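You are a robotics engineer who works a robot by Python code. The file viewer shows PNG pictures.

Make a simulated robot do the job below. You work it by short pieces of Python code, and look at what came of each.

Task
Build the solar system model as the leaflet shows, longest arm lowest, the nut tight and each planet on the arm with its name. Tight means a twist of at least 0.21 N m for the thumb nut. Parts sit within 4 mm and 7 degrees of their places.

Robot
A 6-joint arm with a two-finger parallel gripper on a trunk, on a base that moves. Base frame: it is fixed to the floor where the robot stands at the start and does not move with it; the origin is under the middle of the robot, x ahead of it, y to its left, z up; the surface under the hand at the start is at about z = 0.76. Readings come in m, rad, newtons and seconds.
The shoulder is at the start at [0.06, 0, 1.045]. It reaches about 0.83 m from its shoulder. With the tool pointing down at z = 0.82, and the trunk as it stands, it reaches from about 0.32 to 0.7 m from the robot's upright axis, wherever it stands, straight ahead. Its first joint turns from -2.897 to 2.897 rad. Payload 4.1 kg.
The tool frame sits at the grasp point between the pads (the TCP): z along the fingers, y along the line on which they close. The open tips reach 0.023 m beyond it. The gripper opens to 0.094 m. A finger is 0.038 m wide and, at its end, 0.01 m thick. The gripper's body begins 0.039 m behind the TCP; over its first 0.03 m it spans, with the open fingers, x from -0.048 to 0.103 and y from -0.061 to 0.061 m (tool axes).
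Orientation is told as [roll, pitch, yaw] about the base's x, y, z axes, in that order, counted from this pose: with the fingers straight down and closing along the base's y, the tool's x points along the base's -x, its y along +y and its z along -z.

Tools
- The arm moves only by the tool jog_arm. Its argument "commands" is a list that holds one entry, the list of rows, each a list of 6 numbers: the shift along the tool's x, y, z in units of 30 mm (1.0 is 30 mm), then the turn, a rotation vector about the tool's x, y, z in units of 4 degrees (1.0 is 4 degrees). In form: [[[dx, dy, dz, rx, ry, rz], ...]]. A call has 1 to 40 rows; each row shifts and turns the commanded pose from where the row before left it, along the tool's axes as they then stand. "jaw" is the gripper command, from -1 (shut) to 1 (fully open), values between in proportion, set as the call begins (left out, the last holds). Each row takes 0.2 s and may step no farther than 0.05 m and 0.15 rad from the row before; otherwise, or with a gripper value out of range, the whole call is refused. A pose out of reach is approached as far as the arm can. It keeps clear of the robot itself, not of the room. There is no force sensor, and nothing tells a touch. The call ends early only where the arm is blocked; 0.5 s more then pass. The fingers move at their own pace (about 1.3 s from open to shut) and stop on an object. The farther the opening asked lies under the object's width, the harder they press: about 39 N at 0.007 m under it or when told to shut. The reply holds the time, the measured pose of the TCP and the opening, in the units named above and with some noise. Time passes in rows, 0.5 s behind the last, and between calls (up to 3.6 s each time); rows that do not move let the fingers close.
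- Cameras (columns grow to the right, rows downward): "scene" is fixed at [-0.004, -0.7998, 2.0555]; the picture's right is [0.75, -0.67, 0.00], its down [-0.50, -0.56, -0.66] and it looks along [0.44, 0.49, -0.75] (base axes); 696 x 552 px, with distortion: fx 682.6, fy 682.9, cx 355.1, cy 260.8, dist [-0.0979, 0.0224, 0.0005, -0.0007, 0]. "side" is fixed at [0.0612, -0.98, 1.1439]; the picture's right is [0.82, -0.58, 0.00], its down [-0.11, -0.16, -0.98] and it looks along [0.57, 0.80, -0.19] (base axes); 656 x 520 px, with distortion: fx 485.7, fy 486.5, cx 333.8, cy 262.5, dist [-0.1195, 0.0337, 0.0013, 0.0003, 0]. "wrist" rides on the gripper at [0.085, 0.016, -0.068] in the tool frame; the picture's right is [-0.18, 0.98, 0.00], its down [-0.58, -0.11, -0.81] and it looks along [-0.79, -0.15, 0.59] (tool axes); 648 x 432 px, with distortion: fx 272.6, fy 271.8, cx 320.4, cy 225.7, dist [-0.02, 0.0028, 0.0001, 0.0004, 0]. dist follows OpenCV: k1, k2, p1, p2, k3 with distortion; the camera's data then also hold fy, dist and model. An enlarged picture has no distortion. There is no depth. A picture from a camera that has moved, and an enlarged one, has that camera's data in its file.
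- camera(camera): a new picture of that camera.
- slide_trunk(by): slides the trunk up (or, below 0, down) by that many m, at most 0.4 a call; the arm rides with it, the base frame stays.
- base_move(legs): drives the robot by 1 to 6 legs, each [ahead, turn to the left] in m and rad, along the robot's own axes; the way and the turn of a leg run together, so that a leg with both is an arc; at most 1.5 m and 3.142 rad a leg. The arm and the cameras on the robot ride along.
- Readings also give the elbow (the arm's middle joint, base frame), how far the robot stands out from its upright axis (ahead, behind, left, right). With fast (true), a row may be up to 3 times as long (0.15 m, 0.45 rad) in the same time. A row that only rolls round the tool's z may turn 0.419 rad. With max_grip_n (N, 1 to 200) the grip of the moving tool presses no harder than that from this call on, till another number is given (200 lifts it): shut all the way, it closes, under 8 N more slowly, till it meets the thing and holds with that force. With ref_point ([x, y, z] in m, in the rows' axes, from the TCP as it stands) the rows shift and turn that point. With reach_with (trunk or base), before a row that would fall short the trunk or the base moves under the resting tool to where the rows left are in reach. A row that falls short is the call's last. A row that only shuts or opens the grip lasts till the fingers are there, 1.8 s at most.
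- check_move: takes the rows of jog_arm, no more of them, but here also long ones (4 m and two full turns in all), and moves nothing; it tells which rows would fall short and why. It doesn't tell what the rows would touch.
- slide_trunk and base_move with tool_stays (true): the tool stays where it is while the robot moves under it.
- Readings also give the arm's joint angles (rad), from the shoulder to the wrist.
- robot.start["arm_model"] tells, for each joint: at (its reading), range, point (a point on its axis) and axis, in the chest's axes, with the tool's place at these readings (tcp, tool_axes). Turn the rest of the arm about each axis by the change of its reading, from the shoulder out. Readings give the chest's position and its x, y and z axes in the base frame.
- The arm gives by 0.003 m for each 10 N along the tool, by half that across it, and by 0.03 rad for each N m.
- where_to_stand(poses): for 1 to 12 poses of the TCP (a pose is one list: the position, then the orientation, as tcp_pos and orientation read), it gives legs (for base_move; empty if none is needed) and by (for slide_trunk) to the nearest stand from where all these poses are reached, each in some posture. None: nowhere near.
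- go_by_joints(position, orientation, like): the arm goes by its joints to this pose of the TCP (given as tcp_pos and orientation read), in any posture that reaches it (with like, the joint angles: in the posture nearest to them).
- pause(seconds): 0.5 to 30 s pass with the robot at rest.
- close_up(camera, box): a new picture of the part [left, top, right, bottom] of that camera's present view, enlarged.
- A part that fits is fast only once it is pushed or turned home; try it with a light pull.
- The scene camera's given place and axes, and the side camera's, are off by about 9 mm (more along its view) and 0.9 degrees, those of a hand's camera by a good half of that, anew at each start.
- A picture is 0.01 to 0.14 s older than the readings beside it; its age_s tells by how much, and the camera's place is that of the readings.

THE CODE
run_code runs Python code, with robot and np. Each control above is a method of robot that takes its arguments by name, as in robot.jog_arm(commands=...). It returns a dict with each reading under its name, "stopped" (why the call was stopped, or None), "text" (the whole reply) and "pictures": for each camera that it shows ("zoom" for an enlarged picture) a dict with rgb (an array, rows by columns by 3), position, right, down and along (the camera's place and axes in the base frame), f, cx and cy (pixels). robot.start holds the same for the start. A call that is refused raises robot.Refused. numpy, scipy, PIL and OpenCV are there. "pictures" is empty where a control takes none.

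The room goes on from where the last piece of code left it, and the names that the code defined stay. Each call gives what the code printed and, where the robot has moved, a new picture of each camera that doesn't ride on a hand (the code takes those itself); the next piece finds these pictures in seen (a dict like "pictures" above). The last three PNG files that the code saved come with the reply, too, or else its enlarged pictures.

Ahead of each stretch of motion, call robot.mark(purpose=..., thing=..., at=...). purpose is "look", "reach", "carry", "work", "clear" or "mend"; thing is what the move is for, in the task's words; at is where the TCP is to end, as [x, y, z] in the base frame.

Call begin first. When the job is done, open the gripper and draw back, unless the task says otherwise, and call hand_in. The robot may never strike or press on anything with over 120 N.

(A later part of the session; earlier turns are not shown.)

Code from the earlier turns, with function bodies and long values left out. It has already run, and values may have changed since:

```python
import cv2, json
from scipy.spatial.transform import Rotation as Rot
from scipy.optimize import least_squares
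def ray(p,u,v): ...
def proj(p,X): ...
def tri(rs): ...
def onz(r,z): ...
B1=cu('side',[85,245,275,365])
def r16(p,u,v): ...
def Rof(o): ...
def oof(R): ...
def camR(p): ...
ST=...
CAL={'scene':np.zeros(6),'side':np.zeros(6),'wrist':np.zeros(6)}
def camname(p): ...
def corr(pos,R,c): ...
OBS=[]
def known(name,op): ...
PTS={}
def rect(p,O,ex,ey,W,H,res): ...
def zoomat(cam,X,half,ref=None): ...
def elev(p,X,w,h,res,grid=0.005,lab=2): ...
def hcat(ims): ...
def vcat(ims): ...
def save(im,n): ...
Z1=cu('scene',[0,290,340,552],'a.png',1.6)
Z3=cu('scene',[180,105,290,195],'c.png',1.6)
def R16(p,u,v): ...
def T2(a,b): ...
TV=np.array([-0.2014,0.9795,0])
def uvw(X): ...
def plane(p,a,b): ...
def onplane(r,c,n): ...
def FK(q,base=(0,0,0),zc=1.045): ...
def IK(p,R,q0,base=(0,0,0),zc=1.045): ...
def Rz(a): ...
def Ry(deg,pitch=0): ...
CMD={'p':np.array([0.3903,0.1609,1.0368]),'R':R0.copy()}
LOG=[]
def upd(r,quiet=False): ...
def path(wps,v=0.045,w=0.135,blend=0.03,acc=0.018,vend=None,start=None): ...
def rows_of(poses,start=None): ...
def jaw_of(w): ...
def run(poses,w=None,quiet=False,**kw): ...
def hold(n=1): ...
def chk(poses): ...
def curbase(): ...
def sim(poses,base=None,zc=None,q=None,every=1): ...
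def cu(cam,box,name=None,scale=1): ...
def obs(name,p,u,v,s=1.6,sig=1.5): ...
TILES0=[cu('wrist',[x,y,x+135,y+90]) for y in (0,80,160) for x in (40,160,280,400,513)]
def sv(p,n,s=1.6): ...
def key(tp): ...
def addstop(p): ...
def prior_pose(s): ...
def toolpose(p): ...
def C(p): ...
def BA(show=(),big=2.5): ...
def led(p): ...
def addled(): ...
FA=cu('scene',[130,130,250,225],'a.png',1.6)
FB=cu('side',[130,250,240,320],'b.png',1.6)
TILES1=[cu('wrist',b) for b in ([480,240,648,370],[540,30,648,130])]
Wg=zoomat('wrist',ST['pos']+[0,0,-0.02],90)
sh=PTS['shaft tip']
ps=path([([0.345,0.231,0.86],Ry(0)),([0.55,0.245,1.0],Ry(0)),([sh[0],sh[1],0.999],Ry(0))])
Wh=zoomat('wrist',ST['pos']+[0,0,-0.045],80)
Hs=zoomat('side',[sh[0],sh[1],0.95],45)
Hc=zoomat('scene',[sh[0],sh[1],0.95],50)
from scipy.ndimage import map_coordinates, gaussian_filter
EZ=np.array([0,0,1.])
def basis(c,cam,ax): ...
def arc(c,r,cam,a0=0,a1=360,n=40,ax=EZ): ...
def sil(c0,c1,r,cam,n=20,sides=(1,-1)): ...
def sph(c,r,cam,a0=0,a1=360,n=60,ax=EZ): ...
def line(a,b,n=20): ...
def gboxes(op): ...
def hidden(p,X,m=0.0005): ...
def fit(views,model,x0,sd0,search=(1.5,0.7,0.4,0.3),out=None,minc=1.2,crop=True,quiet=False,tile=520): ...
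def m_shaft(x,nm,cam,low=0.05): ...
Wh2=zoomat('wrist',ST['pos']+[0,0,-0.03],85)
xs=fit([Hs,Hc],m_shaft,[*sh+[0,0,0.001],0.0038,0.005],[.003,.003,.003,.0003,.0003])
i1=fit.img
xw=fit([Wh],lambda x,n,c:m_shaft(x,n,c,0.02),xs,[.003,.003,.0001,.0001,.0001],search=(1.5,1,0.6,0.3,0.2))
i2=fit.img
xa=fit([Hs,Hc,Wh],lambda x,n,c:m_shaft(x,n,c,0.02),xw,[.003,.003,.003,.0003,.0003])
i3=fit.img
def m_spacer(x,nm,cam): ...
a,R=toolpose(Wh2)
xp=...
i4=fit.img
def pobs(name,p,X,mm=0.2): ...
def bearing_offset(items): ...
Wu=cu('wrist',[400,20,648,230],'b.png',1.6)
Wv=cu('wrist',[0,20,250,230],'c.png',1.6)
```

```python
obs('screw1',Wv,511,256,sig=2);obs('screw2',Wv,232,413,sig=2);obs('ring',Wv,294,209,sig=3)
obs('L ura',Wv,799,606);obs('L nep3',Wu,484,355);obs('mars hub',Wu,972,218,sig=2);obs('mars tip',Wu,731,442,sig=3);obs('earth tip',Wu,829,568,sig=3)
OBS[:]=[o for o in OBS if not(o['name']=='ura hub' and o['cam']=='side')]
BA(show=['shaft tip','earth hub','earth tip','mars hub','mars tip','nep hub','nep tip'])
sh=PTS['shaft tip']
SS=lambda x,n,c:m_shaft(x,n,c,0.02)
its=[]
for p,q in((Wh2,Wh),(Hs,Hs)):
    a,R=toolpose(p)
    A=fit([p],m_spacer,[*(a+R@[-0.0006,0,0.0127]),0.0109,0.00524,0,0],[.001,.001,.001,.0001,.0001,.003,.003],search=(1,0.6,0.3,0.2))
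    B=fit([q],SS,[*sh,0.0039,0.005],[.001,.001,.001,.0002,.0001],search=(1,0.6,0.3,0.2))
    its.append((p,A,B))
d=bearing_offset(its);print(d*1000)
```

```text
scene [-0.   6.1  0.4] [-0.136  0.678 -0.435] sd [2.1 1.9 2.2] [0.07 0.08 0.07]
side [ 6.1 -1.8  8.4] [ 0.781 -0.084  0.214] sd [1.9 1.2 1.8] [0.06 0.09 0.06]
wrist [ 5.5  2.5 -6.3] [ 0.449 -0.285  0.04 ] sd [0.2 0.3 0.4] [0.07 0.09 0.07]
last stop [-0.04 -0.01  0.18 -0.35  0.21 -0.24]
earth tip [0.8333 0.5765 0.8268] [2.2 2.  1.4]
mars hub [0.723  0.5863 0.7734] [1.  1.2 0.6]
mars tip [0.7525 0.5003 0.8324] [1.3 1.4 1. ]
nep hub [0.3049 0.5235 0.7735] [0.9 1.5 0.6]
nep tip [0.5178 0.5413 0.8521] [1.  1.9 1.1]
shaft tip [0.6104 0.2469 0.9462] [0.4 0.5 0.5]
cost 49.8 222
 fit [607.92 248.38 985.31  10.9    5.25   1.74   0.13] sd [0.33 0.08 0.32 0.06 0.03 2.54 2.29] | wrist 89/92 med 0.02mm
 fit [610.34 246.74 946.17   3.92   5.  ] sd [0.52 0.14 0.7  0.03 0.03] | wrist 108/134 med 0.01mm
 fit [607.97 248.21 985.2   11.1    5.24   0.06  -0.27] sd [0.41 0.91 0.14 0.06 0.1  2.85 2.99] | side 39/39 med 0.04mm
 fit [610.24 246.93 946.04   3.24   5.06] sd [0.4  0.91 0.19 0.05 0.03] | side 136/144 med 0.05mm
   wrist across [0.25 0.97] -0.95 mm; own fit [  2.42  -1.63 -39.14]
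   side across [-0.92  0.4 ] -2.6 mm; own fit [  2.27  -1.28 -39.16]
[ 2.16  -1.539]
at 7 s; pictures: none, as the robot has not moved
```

```python
p0=CMD['p']+np.r_[d,0]
run(path([(p0-[0,0,0.010],Ry(0)),(p0-[0,0,0.040],Ry(0))],v=0.012,blend=0.004))
addled()
def view3(X,hw=85,hs=42,hc=45): return zoomat('wrist',X,hw),zoomat('side',X,hs),zoomat('scene',X,hc)
Vw,Vs,Vc=view3(ST['pos']+[0,0,-0.035],100)
its=[]
for p in(Vw,Vs):
    a,R=toolpose(p)
    A=fit([p],m_spacer,[*(a+R@[-0.0006,0,0.0127]),0.0109,0.00524,0,0],[.001,.001,.001,.0001,.0001,.003,.003],search=(1,0.6,0.3,0.2));i1=fit.img
    B=fit([p],lambda x,n,c:sil(np.array(x[:3])-EZ*0.045,np.array(x[:3])-EZ*0.09,x[3],c,40),[*sh,0.005],[.001,.001,.0001,.0001],search=(1,0.6,0.3,0.2))
    its.append((p,A,B))
d=bearing_offset(its);print(d*1000)
sv(Vw,'a.png');sv(Vs,'b.png')
```

```text
t 8.3 tcp [0.6111 0.2464 0.9579] ori [-0.11  0.   -0.06] open 0.0205 | off mm [-1.2  0.9 -1.1] mrad [-2.  0. -1.] | q [-0.421, 0.927, 0.0, 0.953, -0.002, 1.262, 0.421] chest [0.0004, -0.0013, 1.0453] base [-0.0015, 0.0037, 0.001] stopped None
scene lamp off mm [-0.78  0.36]
side lamp off mm [-0.55  0.04]
 fit [611.91 246.3  945.26  10.88   5.22   0.59  -0.12] sd [0.31 0.08 0.31 0.06 0.03 2.18 2.23] | wrist 84/92 med 0.02mm
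 fit [610.52 246.62 946.23   4.95] sd [0.95 0.25 0.1  0.06] | wrist 75/77 med 0.02mm
 fit [610.88 246.36 945.    11.07   5.24  -0.07  -0.26] sd [0.45 1.02 0.19 0.05 0.1  2.85 2.98] | side 37/37 med 0.02mm
 fit [610.16 247.   946.23   5.07] sd [0.41 0.93 0.1  0.02] | side 80/80 med 0.03mm
   wrist across [0.25 0.97] -0.03 mm; own fit [-1.39  0.33  0.97]
   side across [-0.91  0.4 ] 0.92 mm; own fit [-0.72  0.64  1.23]
[-0.9123  0.2036]
at 8 s; pictures: scene, side, a.png, b.png
```

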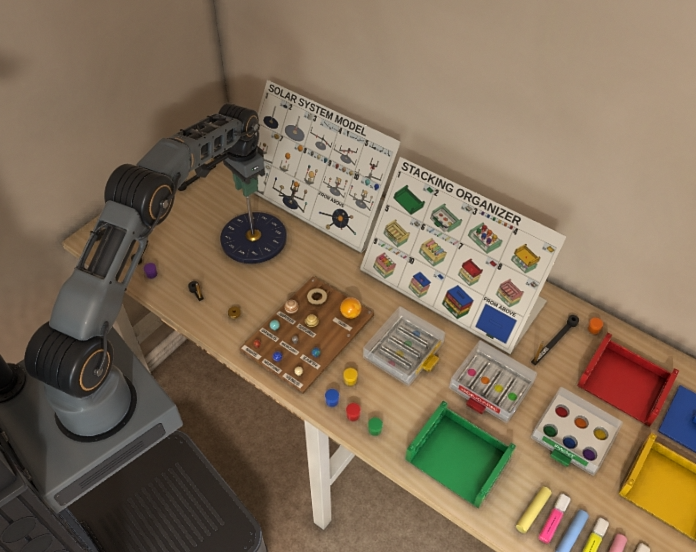

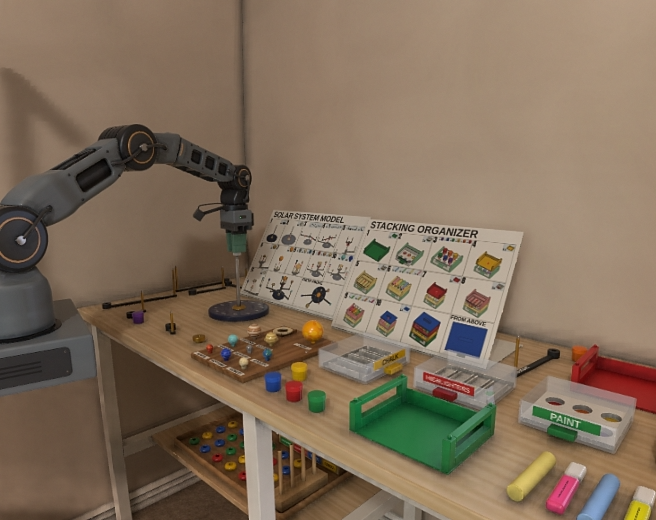

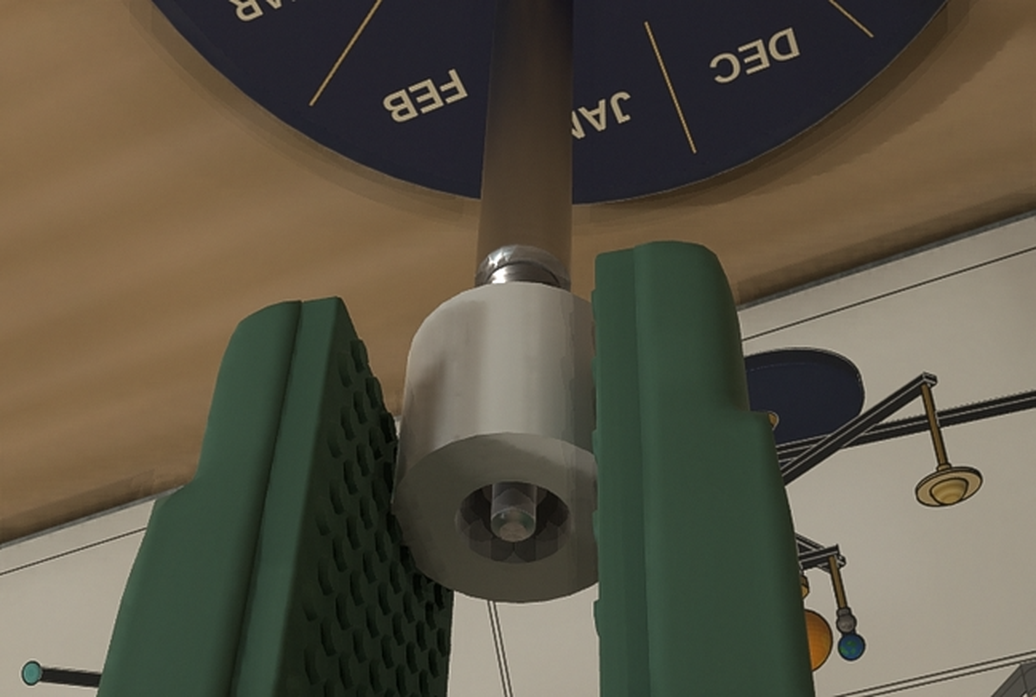

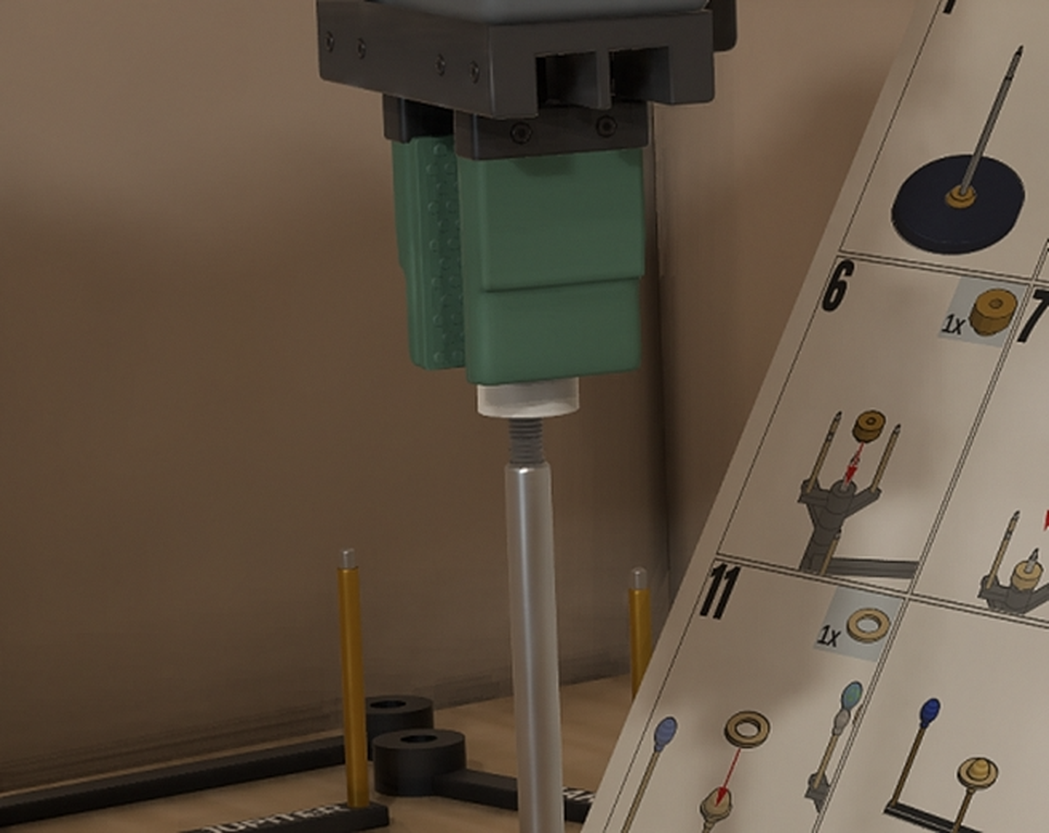

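```python
p0=CMD['p']+np.r_[d,0]
ps=[(p0-[0,0,z],Ry(0)) for z in (0.003,0.007,0.011,0.015,0.021,0.030,0.039,0.044,0.045)]
run(ps)
addled()
Vw,Vs,Vc=view3(ST['pos']+[0,0,-0.02],100)
sv(Vw,'a.png');sv(Vs,'b.png')
def shaft_now(low0=0.09,low1=0.15):
    out=[]
    for cam in('side','scene'):
        p=zoomat(cam,sh-EZ*(low0+low1)/2,48)
        out.append(fit([p],lambda x,n,c:sil(np.array(x[:3])-EZ*low0,np.array(x[:3])-EZ*low1,x[3],c,40),[*sh,0.005],[.002,.002,.0001,.0001],search=(2,1,0.6,0.3)))
    return out
shaft_now();
```

```text
t 10.6 tcp [0.6111 0.2464 0.9151] ori [-0.29  0.34  0.  ] open 0.0198 | off mm [-0.3  0.7  1.1] mrad [-5.  6.  0.] | q [-0.421, 0.984, 0.0, 0.979, 0.0, 1.183, 0.421] chest [-0.0002, -0.0013, 1.0453] base [-0.0015, 0.0037, 0.001] stopped None
scene lamp off mm [-0.5  0.5]
side lamp off mm [-0.43  0.61]
 fit [610.17 246.97 946.23   5.03] sd [0.81 1.83 0.1  0.03] | side 77/80 med 0.07mm
 fit [610.2  247.03 946.23   5.  ] sd [1.02 1.73 0.1  0.03] | scene 69/80 med 0.06mm
at 11 s; pictures: scene, side, a.png, b.png
```

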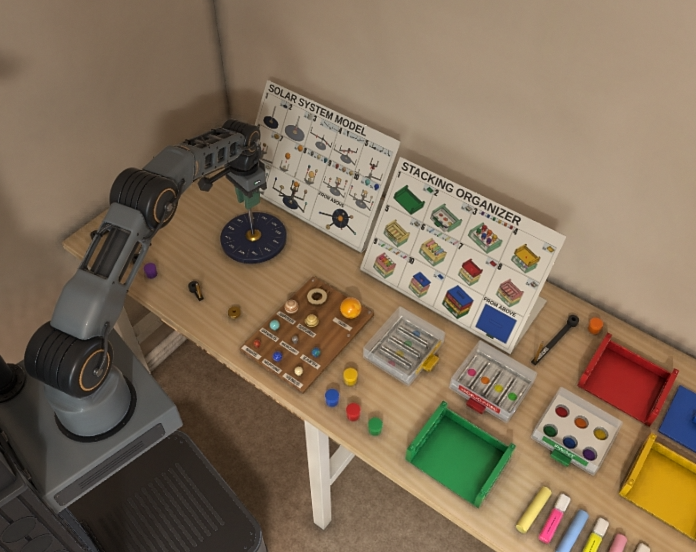

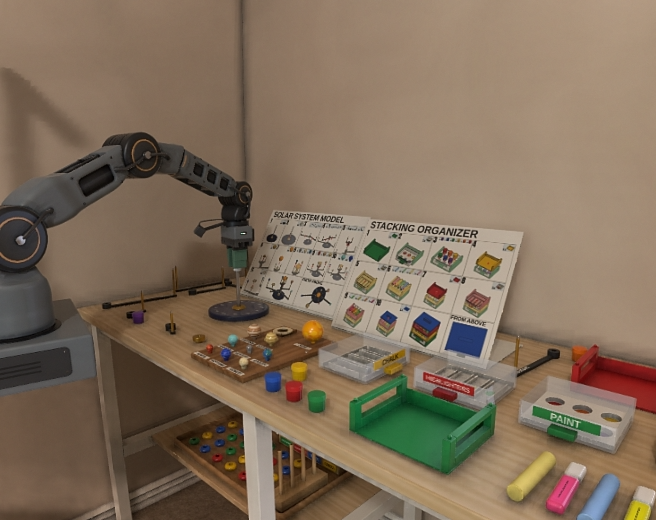

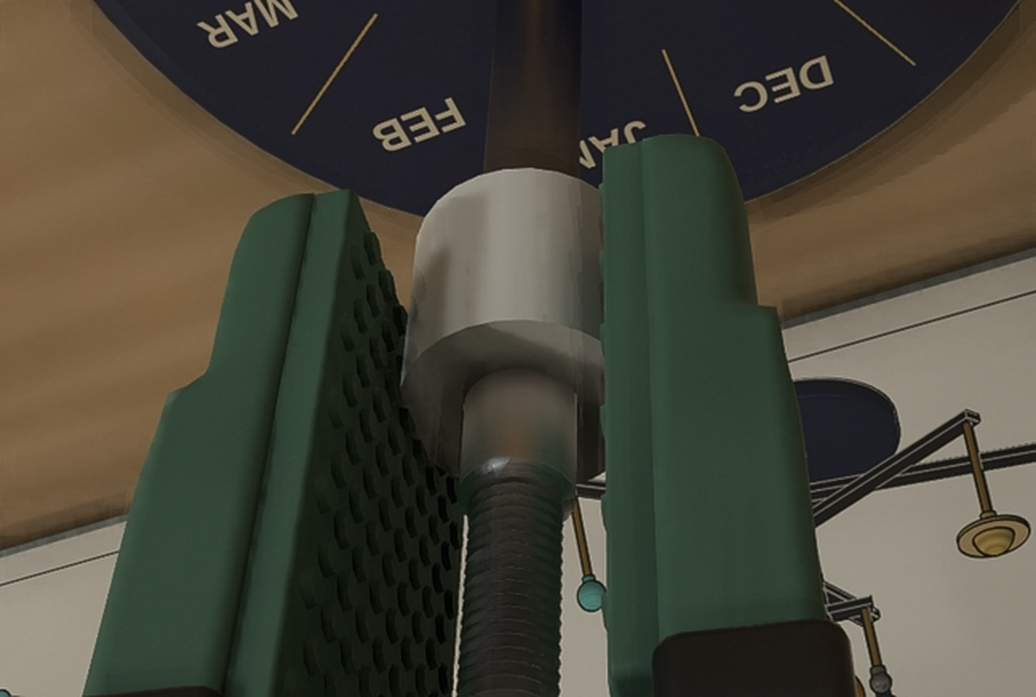

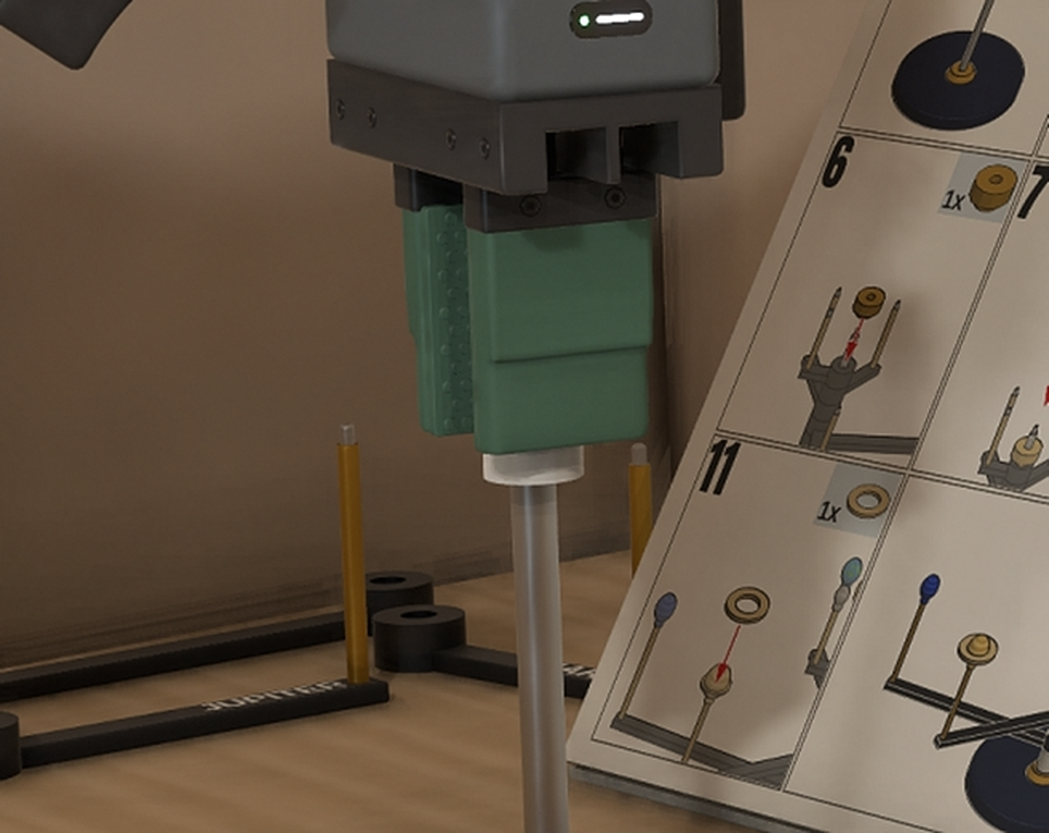

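```python
def m_spacer2(x,nm,cam):
    c=np.array(x[:3]);ax=np.array([x[5],x[6],1]);ax/=np.linalg.norm(ax);b=c-ax*0.02
    return arc(c,x[3],cam,-110,110,ax=ax,n=60)+arc(b,x[3],cam,-75,75,30,ax=ax)
a,R=toolpose(Vw)
A=fit([Vw],m_spacer2,[*(a+R@[-0.0006,0,0.0127]),0.0109,0.00524,0,0],[.002,.002,.002,.00005,.0001,.03,.03],search=(1.5,1,0.6,0.3,0.2),out='c.png');print(R.T@(A[:3]-a))
robot.mark(purpose='clear',thing='spacer',at=[0.61,0.247,0.99])
run(hold(1),w=0.034)
addled()
Vs=zoomat('side',sh-EZ*0.08,60);sv(Vs,'b.png')
```

```text
fit [610.58 246.86 903.57  10.91   5.24   2.95   6.68] sd [ 1.11  0.33  1.38  0.05  0.1  10.58  4.1 ] | wrist 45/48 med 0.01mm
[0.0009 0.0003 0.0117]
t 11.4 tcp [0.6131 0.2464 0.9159] ori [ 0.17 -0.11  0.  ] open 0.0337 | off mm [1.7 0.7 1.9] mrad [ 3. -2.  0.] | q [-0.417, 0.983, 0.0, 0.983, 0.003, 1.173, 0.417] chest [0.0003, -0.0013, 1.0453] base [-0.0014, 0.0037, 0.001] stopped None
scene lamp off mm [-0.7   1.44]
side lamp off mm [-0.67  1.66]
at 12 s; pictures: scene, side, c.png, b.png
```

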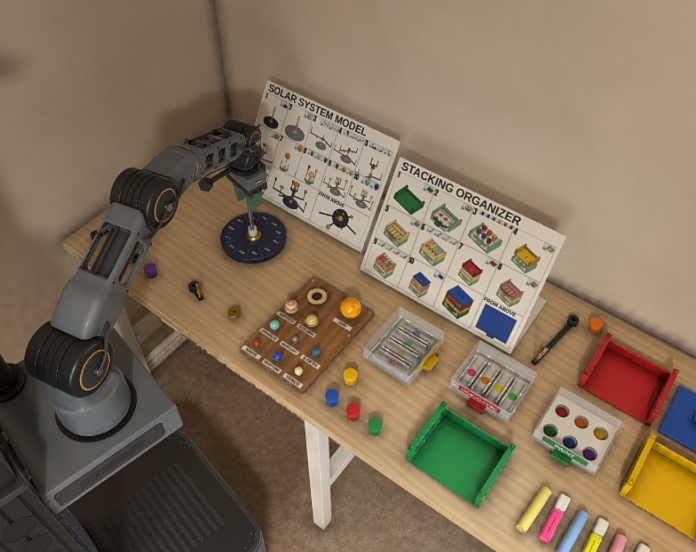

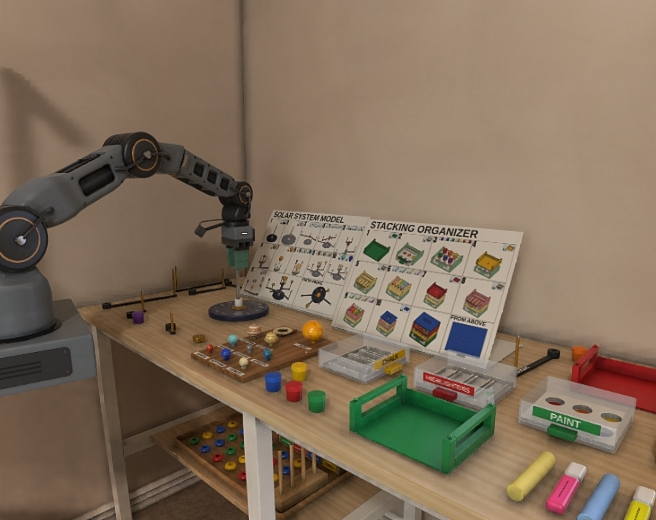

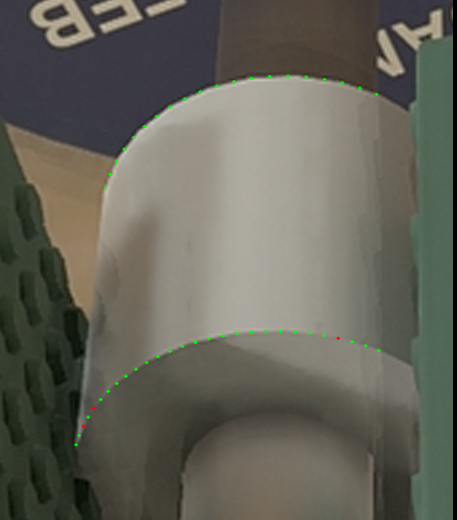

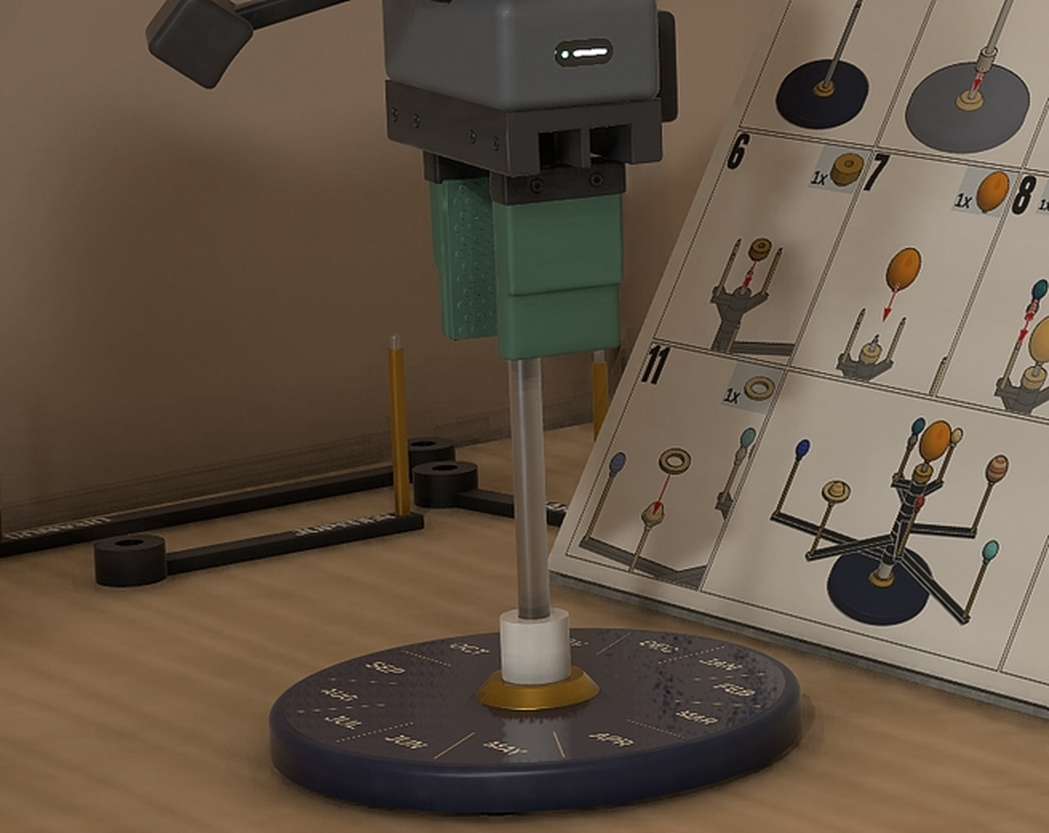

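```python
for L in LOG:
    oo=[o for o in OBS if o['name']=='T:led' and key(o['tp'])==key(L['pos'])]
    f=FK(L['q'],(0.0003,-0.0013,0),1.0453)
    s='t %.1f read-cmd %s fk-cmd %s fkrot %s'%(L['t'],np.round((L['pos']-L['cp'])*1000,1),np.round((f[0]-L['cp'])*1000,1),np.round(Rot.from_matrix(f[1]@L['cR'].T).as_rotvec()*1000,1))
    if len(oo)==2:
        rs=[]
        for o in oo:
            pos,R=corr(o['pos'],o['R'],CAL[o['cam']]);d_=R@np.r_[o['xn'],1];rs.append((pos,d_/np.linalg.norm(d_)))
        X,e=tri(rs);s+=' led-cmd %s (with read rot) %s e %.2f'%(np.round((X-L['cp']-L['cR']@PTS['T:led'])*1000,1),np.round((X-L['cp']-L['R']@PTS['T:led'])*1000,1),e[0]*2000)
    print(s)
n1,o1=plane(Z3,(493,0),(515,140));n2,o2=plane(B1,(900,10),(905,180))
W1c=TILES1[0];n3,o3=plane(W1c,(832,425),(1030,668))
for z in (0.76,0.85):
    for (na,oa),(nb,ob) in (((n1,o1),(n3,o3)),((n2,o2),(n3,o3))):
        X=np.linalg.solve(np.array([na,nb,[0,0,1]]),[na@oa,nb@ob,z]);print('wall corner',X,uvw(X))
Wq=TILES0[9]
print([ (i,t['cx'],t['cy']) for i,t in enumerate(TILES0)][:0])
sv(TILES0[14],'a.png');sv(cu('side',[60,440,220,520]),'b.png');sv(cu('scene',[40,200,150,290]),'c.png')
```

```text
t 1.9 read-cmd [ 0.4  0.4 -1.3] fk-cmd [-0.2 -1.1 -0.9] fkrot [-2.5  1.  -0.2] led-cmd [-0.3  0.9 -0.9] (with read rot) [-0.3  0.8 -1. ] e 0.11
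t 2.9 read-cmd [ 0.5 -0.4 -1.1] fk-cmd [-0.1 -1.5 -0.3] fkrot [-0.8 -0.1  1. ]
t 4.6 read-cmd [-1.4  0.4 -1.3] fk-cmd [-0.3 -1.2 -0.3] fkrot [-1.  -0.3 -1. ] led-cmd [-1.1  0.5 -0.8] (with read rot) [-1.   0.3 -0.9] e 0.12
t 7.1 read-cmd [-3.1  0.6 -1. ] fk-cmd [-2.  -0.2 -0.4] fkrot [-1.9 -0.4  2.5] led-cmd [-2.7  1.4 -0.8] (with read rot) [-2.7  1.2 -0.9] e 0.02
t 8.3 read-cmd [-1.2  0.9 -1.1] fk-cmd [-1.2 -0.7 -0.2] fkrot [-1.9 -0.4  0.7] led-cmd [-1.9  1.1 -1. ] (with read rot) [-1.9  1.  -1.1] e 0.29
t 10.6 read-cmd [-0.3  0.7  1.1] fk-cmd [ 0.6 -0.1  1.8] fkrot [-1.8  4.   0.1] led-cmd [-0.2  1.4  0.8] (with read rot) [-0.7  1.   0.5] e 0.09
t 11.4 read-cmd [1.7 0.7 1.9] fk-cmd [ 2.1 -1.5  1.1] fkrot [ 3.6 -1.2 -1.1] led-cmd [0.9 0.8 0.2] (with read rot) [1.  1.  0.3] e 0.15
wall corner [0.8655 0.7204 0.76  ] [0.9928 0.5313 0.76  ]
wall corner [0.8625 0.7181 0.76  ] [0.9895 0.5296 0.76  ]
wall corner [0.8768 0.7409 0.85  ] [1.0081 0.5491 0.85  ]
wall corner [0.8722 0.7372 0.85  ] [1.0028 0.5464 0.85  ]
[]
at 12 s; pictures: a.png, b.png, c.png
```

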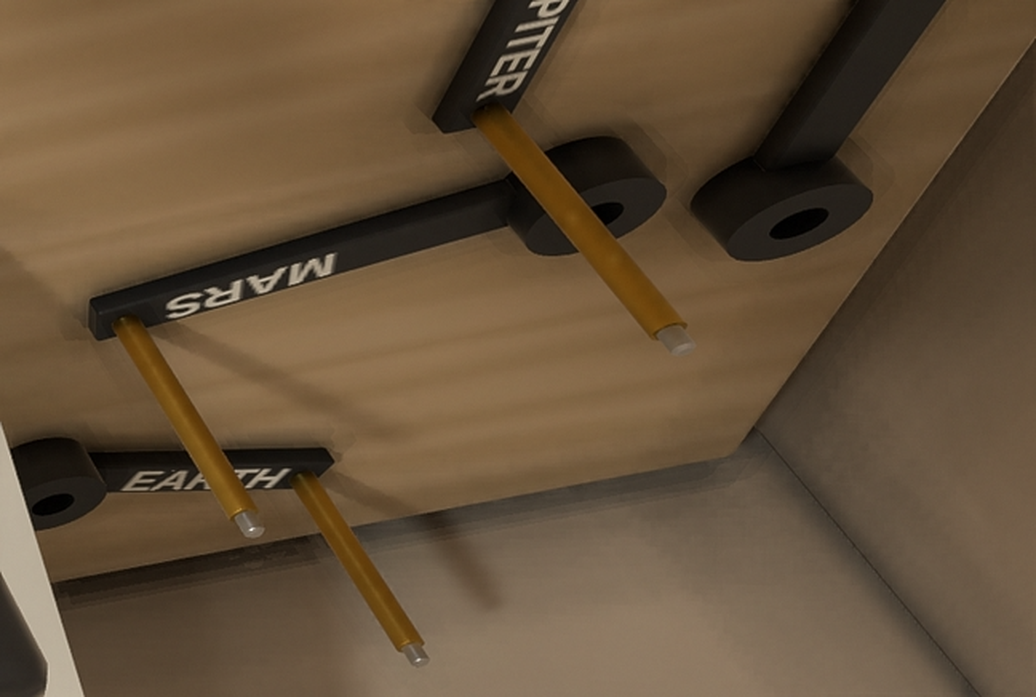

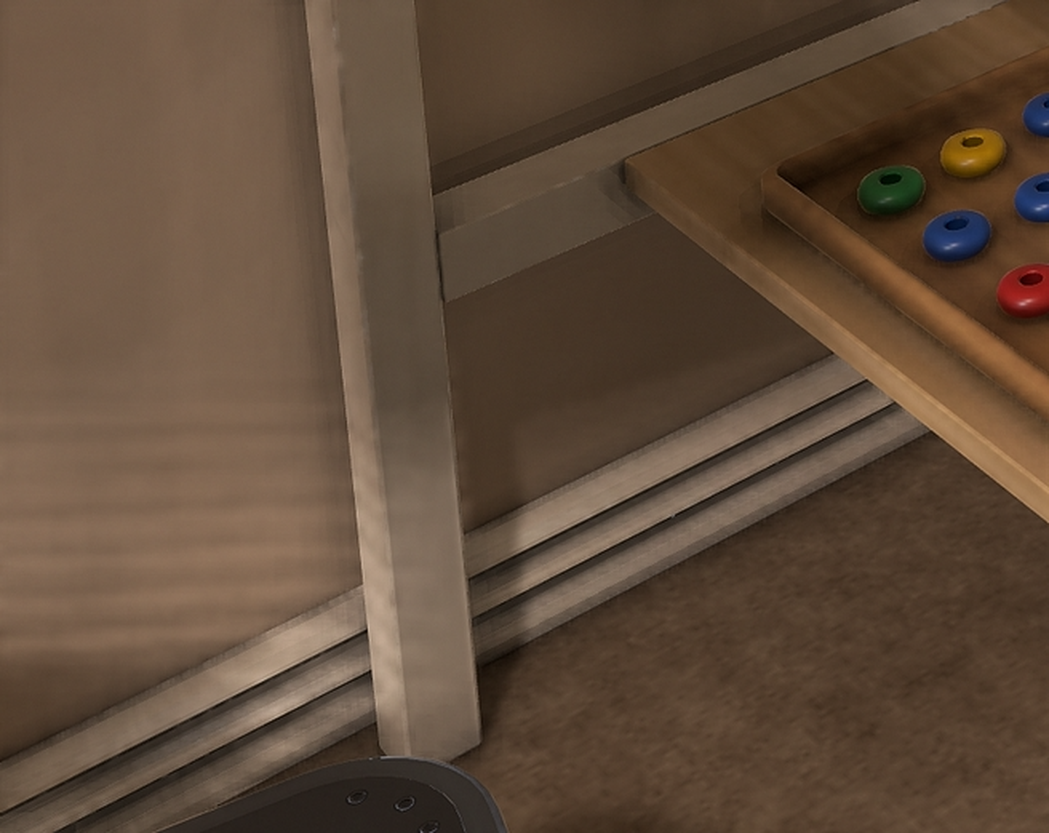

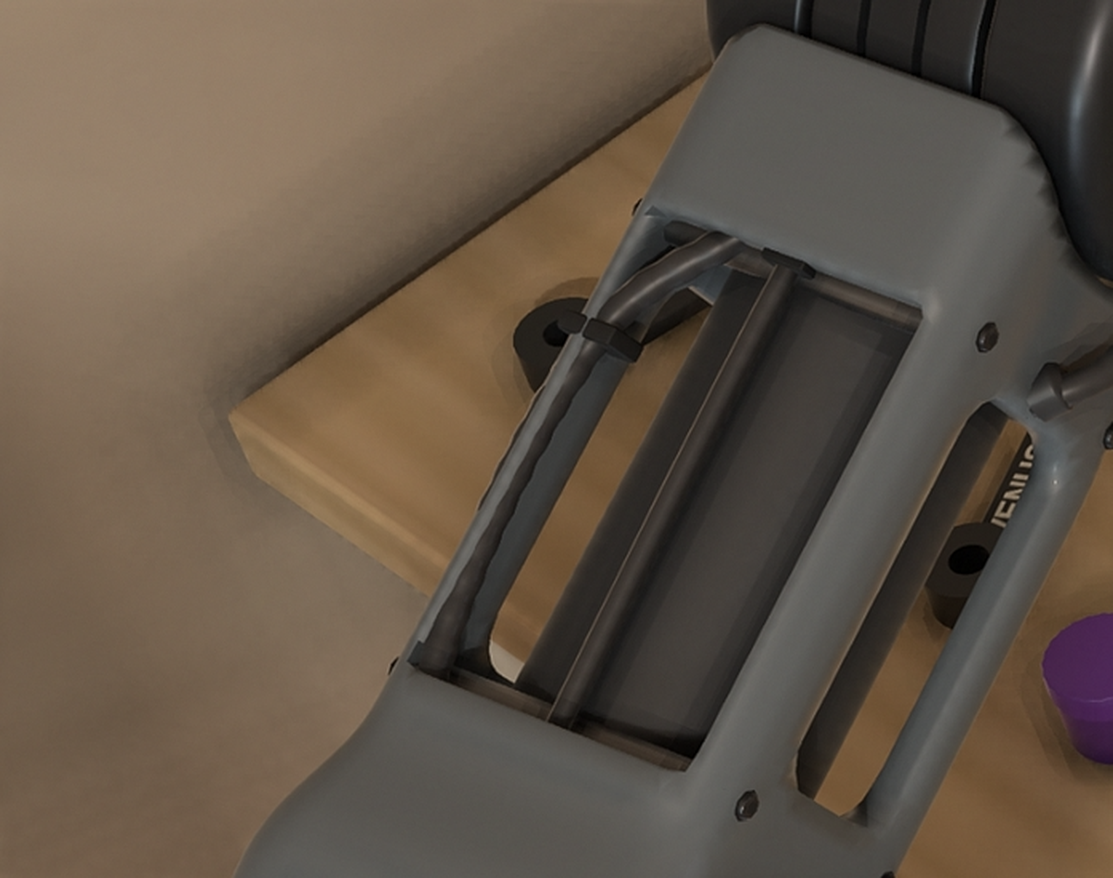

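```python
def bear(p,pts):
    out=[]
    for u,v in pts:
        o,d_=R16(p,u,v);out.append(np.degrees(np.arctan2(d_[1],d_[0])))
    return o[:2],np.array(out)
SK=cu('side',[60,440,220,520])
Bs=[bear(Z3,[(494,5),(505,75),(514,135)]),bear(B1,[(900,10),(903,100),(905,180)]),bear(TILES1[0],[(832,425),(930,545),(1030,668)]),bear(TILES0[14],[(760,432),(870,562),(975,690)])]
for o,b in Bs: print(o,b)
Aa=[];bb=[]
for o,b in Bs:
    t=np.radians(b.mean());n=np.array([-np.sin(t),np.cos(t)]);Aa.append(n);bb.append(n@o)
X=np.linalg.lstsq(np.array(Aa),np.array(bb),rcond=None)[0];print(X,uvw(np.r_[X,0]),np.array(Aa)@X-bb)
for uv in[(480,668),(930,431)]: print('skirting',uvw(onz(R16(SK,*uv),0)))
for uv in[(382,745),(403,762),(481,744)]: print('leg',uvw(onz(R16(SK,*uv),0)))
print('shelf',[uvw(onplane(R16(SK,626,160),TV*v,TV)) for v in(0.43,0.45,0.47)])
Cn=cu('scene',[270,380,400,540],'a.png',1.6)
Cm=cu('side',[220,380,420,520],'b.png',1.6)
Cw=cu('scene',[200,60,270,135],'c.png',1.6)
```

```text
[-0.0069 -0.803 ] [60.2039 60.2012 60.2034]
[ 0.0712 -0.9765] [64.9293 64.936  64.9567]
[0.2534 0.2539] [37.247  37.5552 37.8317]
[0.3023 0.1839] [43.5449 43.5642 43.5442]
[0.8668 0.7233] [0.9947 0.5339 0.    ] [ 0.0003 -0.0007 -0.0016  0.002 ]
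skirting [0.4296 0.515  0.    ]
skirting [0.7125 0.5152 0.    ]
leg [0.3685 0.4959 0.    ]
leg [0.371  0.4752 0.    ]
leg [0.4049 0.4576 0.    ]
shelf [array([0.4965, 0.43  , 0.3129]), array([0.5054, 0.45  , 0.3011]), array([0.5143, 0.47  , 0.2892])]
at 12 s; pictures: a.png, b.png, c.png
```

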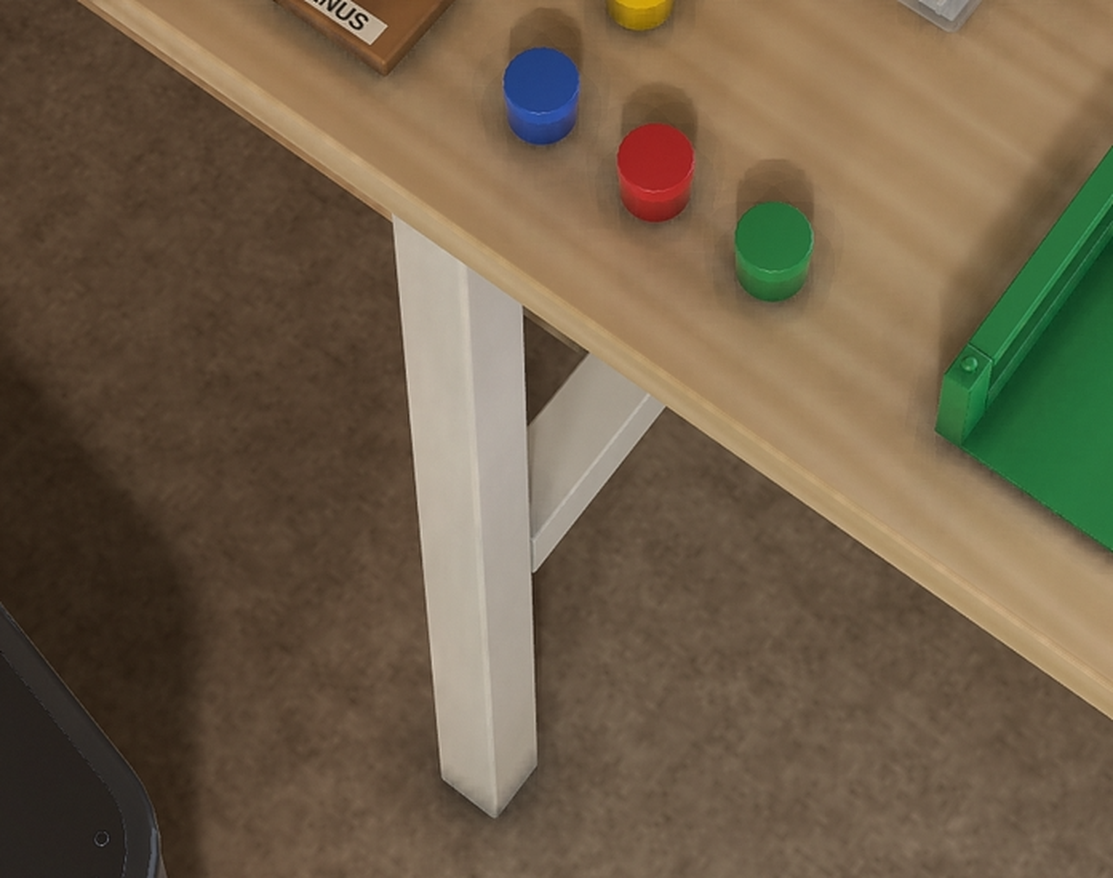

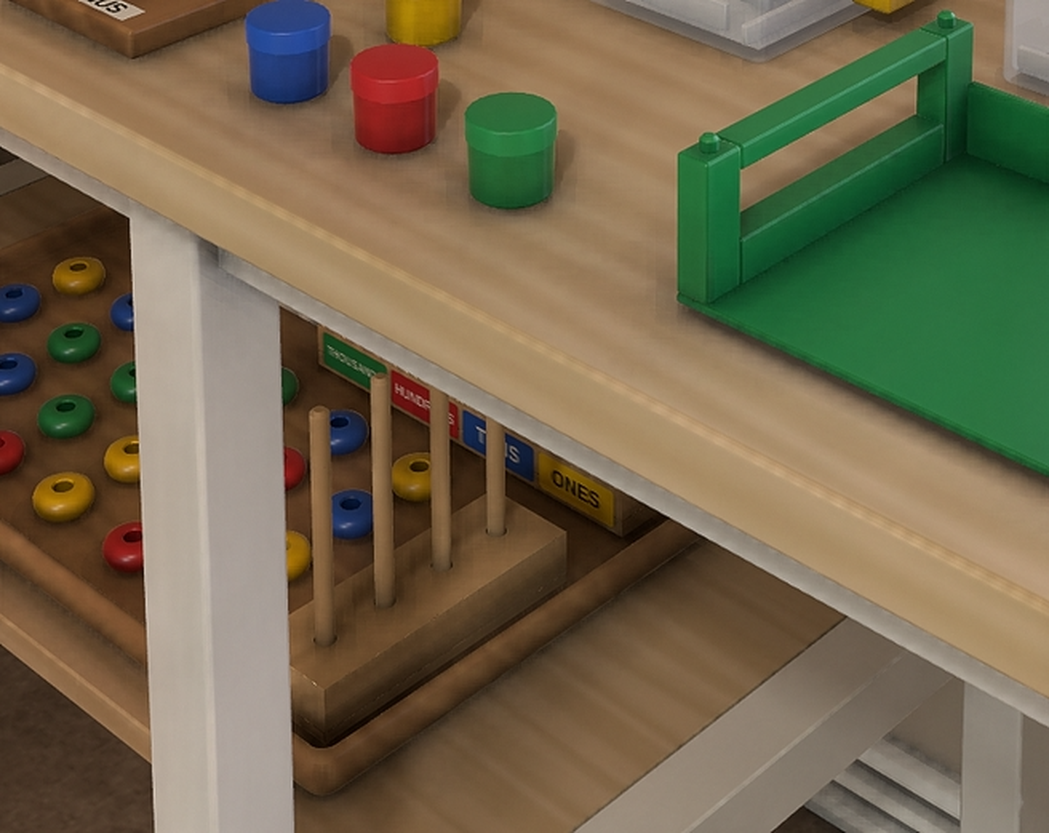

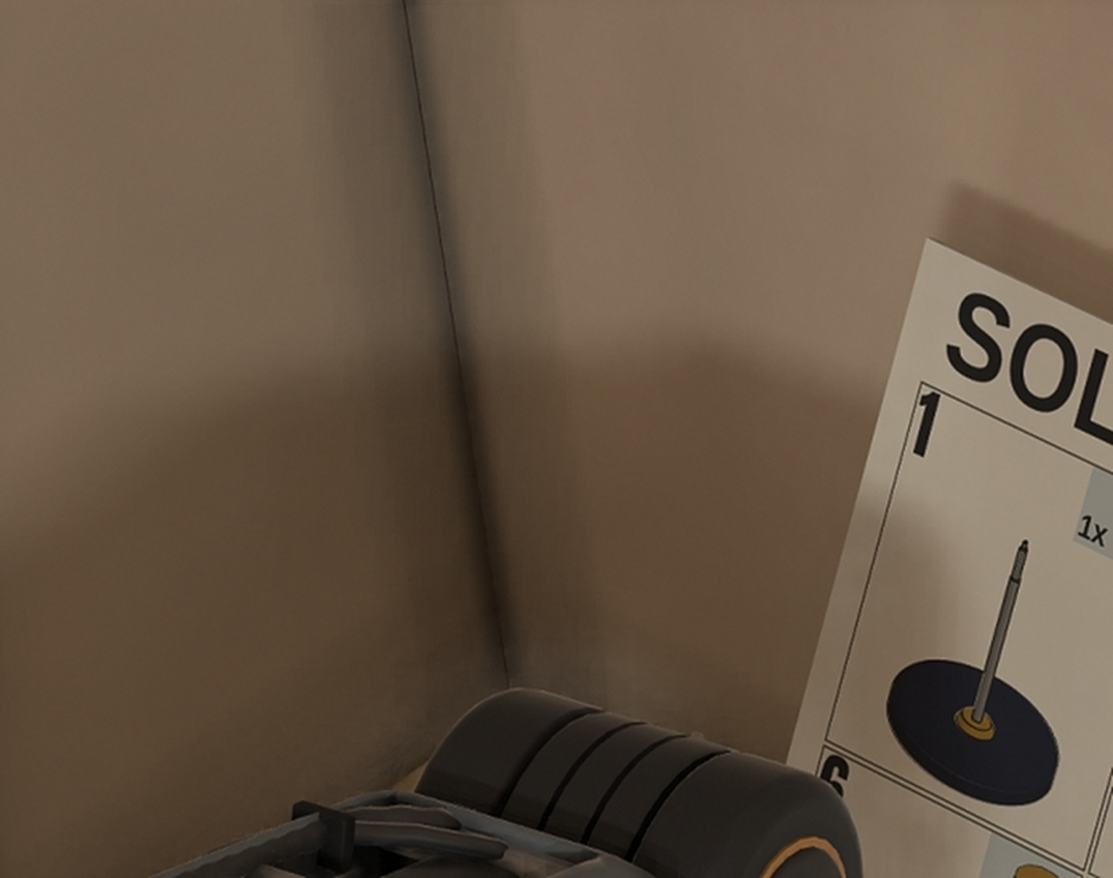

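```python
for k in('earth hub','earth tip','mars hub','mars tip','jup hub','jup tip','ura hub','ura tip','nep hub','nep tip','ven hub','ven tip','mer hub','mer tip','nut','shaft tip'): print(k,PTS[k],uvw(PTS[k]))
for a in[(568,480),(592,481),(608,492)]:
    for b in[(357,797),(404,802),(429,827)]: print(T2((Z1,*a),(SK,*b)))
def drawboxes(p,B,s=1.6,pose=None):
    a,R=toolpose(p) if pose is None else pose;im=cv2.resize(p['rgb'],None,fx=s,fy=s,interpolation=cv2.INTER_CUBIC);im=(255*(im/255.)**0.7).astype(np.uint8)
    for lo,hi in B:
        V=np.array([[x,y,z] for x in(lo[0],hi[0]) for y in(lo[1],hi[1]) for z in(lo[2],hi[2])]);uv=(proj(C(p),a+V@R.T)+.5)*s-.5
        for i in range(8):
            for j in(1,2,4):
                if not i&j: cv2.line(im,tuple((uv[i]*16).astype(int)),tuple((uv[i|j]*16).astype(int)),(0,255,255),1,cv2.LINE_AA,4)
    return im
GB=list(gboxes(ST['open']))+[np.array([(.068,0.002,-.088),(.105,.032,-.05)])]
Gs=zoomat('side',ST['pos']+[0,0,0.1],75);Gc=zoomat('scene',ST['pos']+[0,0,0.1],75)
save(drawboxes(Gs,GB),'a.png');save(drawboxes(Gc,GB),'b.png')
```

```text
Traceback (most recent call last):
  File "code29", line 2, in <module>
    for k in('earth hub','earth tip','mars hub','mars tip','jup hub','jup tip','ura hub','ura tip','nep hub','nep tip','ven hub','ven tip','mer hub','mer tip','nut','shaft tip'): print(k,PTS[k],uvw(PTS[k]))
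                                                                                                                                                                                           ~~~^^^
KeyError: 'earth hub'
at 12 s; pictures: none, as the robot has not moved
```

```python
obs('earth hub',TILES0[14],55,504,sig=2);obs('ura hub',TILES0[14],799,223,sig=2)
BA(show=['earth hub'])
for k in('earth hub','earth tip','mars hub','mars tip','jup hub','jup tip','ura hub','ura tip','nep hub','nep tip','ven hub','ven tip','mer hub','mer tip','nut','shaft tip'): print(k,PTS[k],uvw(PTS[k]))
for a in[(568,480),(592,481),(608,492)]:
    for b in[(357,797),(404,802),(429,827)]: print(T2((Z1,*a),(SK,*b)))
def drawboxes(p,B,s=1.6,pose=None):
    a,R=toolpose(p) if pose is None else pose;im=cv2.resize(p['rgb'],None,fx=s,fy=s,interpolation=cv2.INTER_CUBIC);im=(255*(im/255.)**0.7).astype(np.uint8)
    for lo,hi in B:
        V=np.array([[x,y,z] for x in(lo[0],hi[0]) for y in(lo[1],hi[1]) for z in(lo[2],hi[2])]);uv=(proj(C(p),a+V@R.T)+.5)*s-.5
        for i in range(8):
            for j in(1,2,4):
                if not i&j: cv2.line(im,tuple(int(t) for t in uv[i]*16),tuple(int(t) for t in uv[i|j]*16),(0,255,255),1,cv2.LINE_AA,4)
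    return im
GB=list(gboxes(ST['open']))+[np.array([(.068,0.002,-.088),(.105,.032,-.05)])]
Gs=zoomat('side',ST['pos']+[0,0,0.1],75);Gc=zoomat('scene',ST['pos']+[0,0,0.1],75)
save(drawboxes(Gs,GB),'a.png');save(drawboxes(Gc,GB),'b.png')
```

```text
scene [-0.4  6.9 -2.3] [-0.1    0.723 -0.432] sd [2.  1.8 1.9] [0.07 0.07 0.06]
side [ 6.2 -1.6  6.7] [ 0.813 -0.049  0.174] sd [1.6 1.2 1.5] [0.05 0.07 0.06]
wrist [ 5.6  2.5 -6.5] [ 0.4   -0.304  0.059] sd [0.2 0.3 0.4] [0.07 0.08 0.06]
last stop [-0.21  0.01 -0.97  0.19 -0.12 -0.06]
earth hub [0.8246 0.5068 0.7736] [1.5 1.1 0.6]
cost 58.6 231
earth hub [0.8246 0.5068 0.7736] [0.9098 0.3303 0.7736]
earth tip [0.8344 0.5769 0.8271] [0.9335 0.397  0.8271]
mars hub [0.7241 0.5869 0.7736] [0.8275 0.4291 0.7736]
mars tip [0.7534 0.5006 0.8327] [0.8388 0.3386 0.8327]
jup hub [0.5759 0.5362 0.7736] [0.6721 0.4092 0.7736]
jup tip [0.6911 0.552  0.8373] [0.7881 0.4015 0.8373]
ura hub [0.7352 0.6354 0.7736] [0.8481 0.4743 0.7736]
ura tip [0.5462 0.6031 0.8475] [0.6565 0.4808 0.8475]
nep hub [0.3053 0.5238 0.7736] [0.4045 0.4516 0.7736]
nep tip [0.5185 0.5419 0.8523] [0.617  0.4263 0.8523]
ven hub [0.3446 0.3812 0.7736] [0.4144 0.304  0.7736]
ven tip [0.386  0.4138 0.8222] [0.4615 0.3276 0.8222]
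mer hub [0.4044 0.2099 0.7736] [0.4384 0.1241 0.7736]
mer tip [0.3987 0.1746 0.8175] [0.4257 0.0907 0.8175]
nut [0.4328 0.0809 0.7733] [ 0.4402 -0.0079  0.7733]
shaft tip [0.6109 0.2469 0.9466] [0.6481 0.1188 0.9466]
(array([0.2053, 0.1955, 0.2518]), np.float64(0.8))
(array([0.2155, 0.2059, 0.2327]), np.float64(16.7))
(array([0.2225, 0.2213, 0.2045]), np.float64(23.9))
(array([0.2101, 0.1685, 0.273 ]), np.float64(15.2))
(array([0.2204, 0.1795, 0.2532]), np.float64(0.2))
(array([0.2273, 0.1947, 0.2254]), np.float64(6.9))
(array([0.2092, 0.1368, 0.2974]), np.float64(20.6))
(array([0.2192, 0.1475, 0.2781]), np.float64(5.7))
(array([0.2259, 0.1619, 0.2512]), np.float64(0.7))
at 12 s; pictures: a.png, b.png
```

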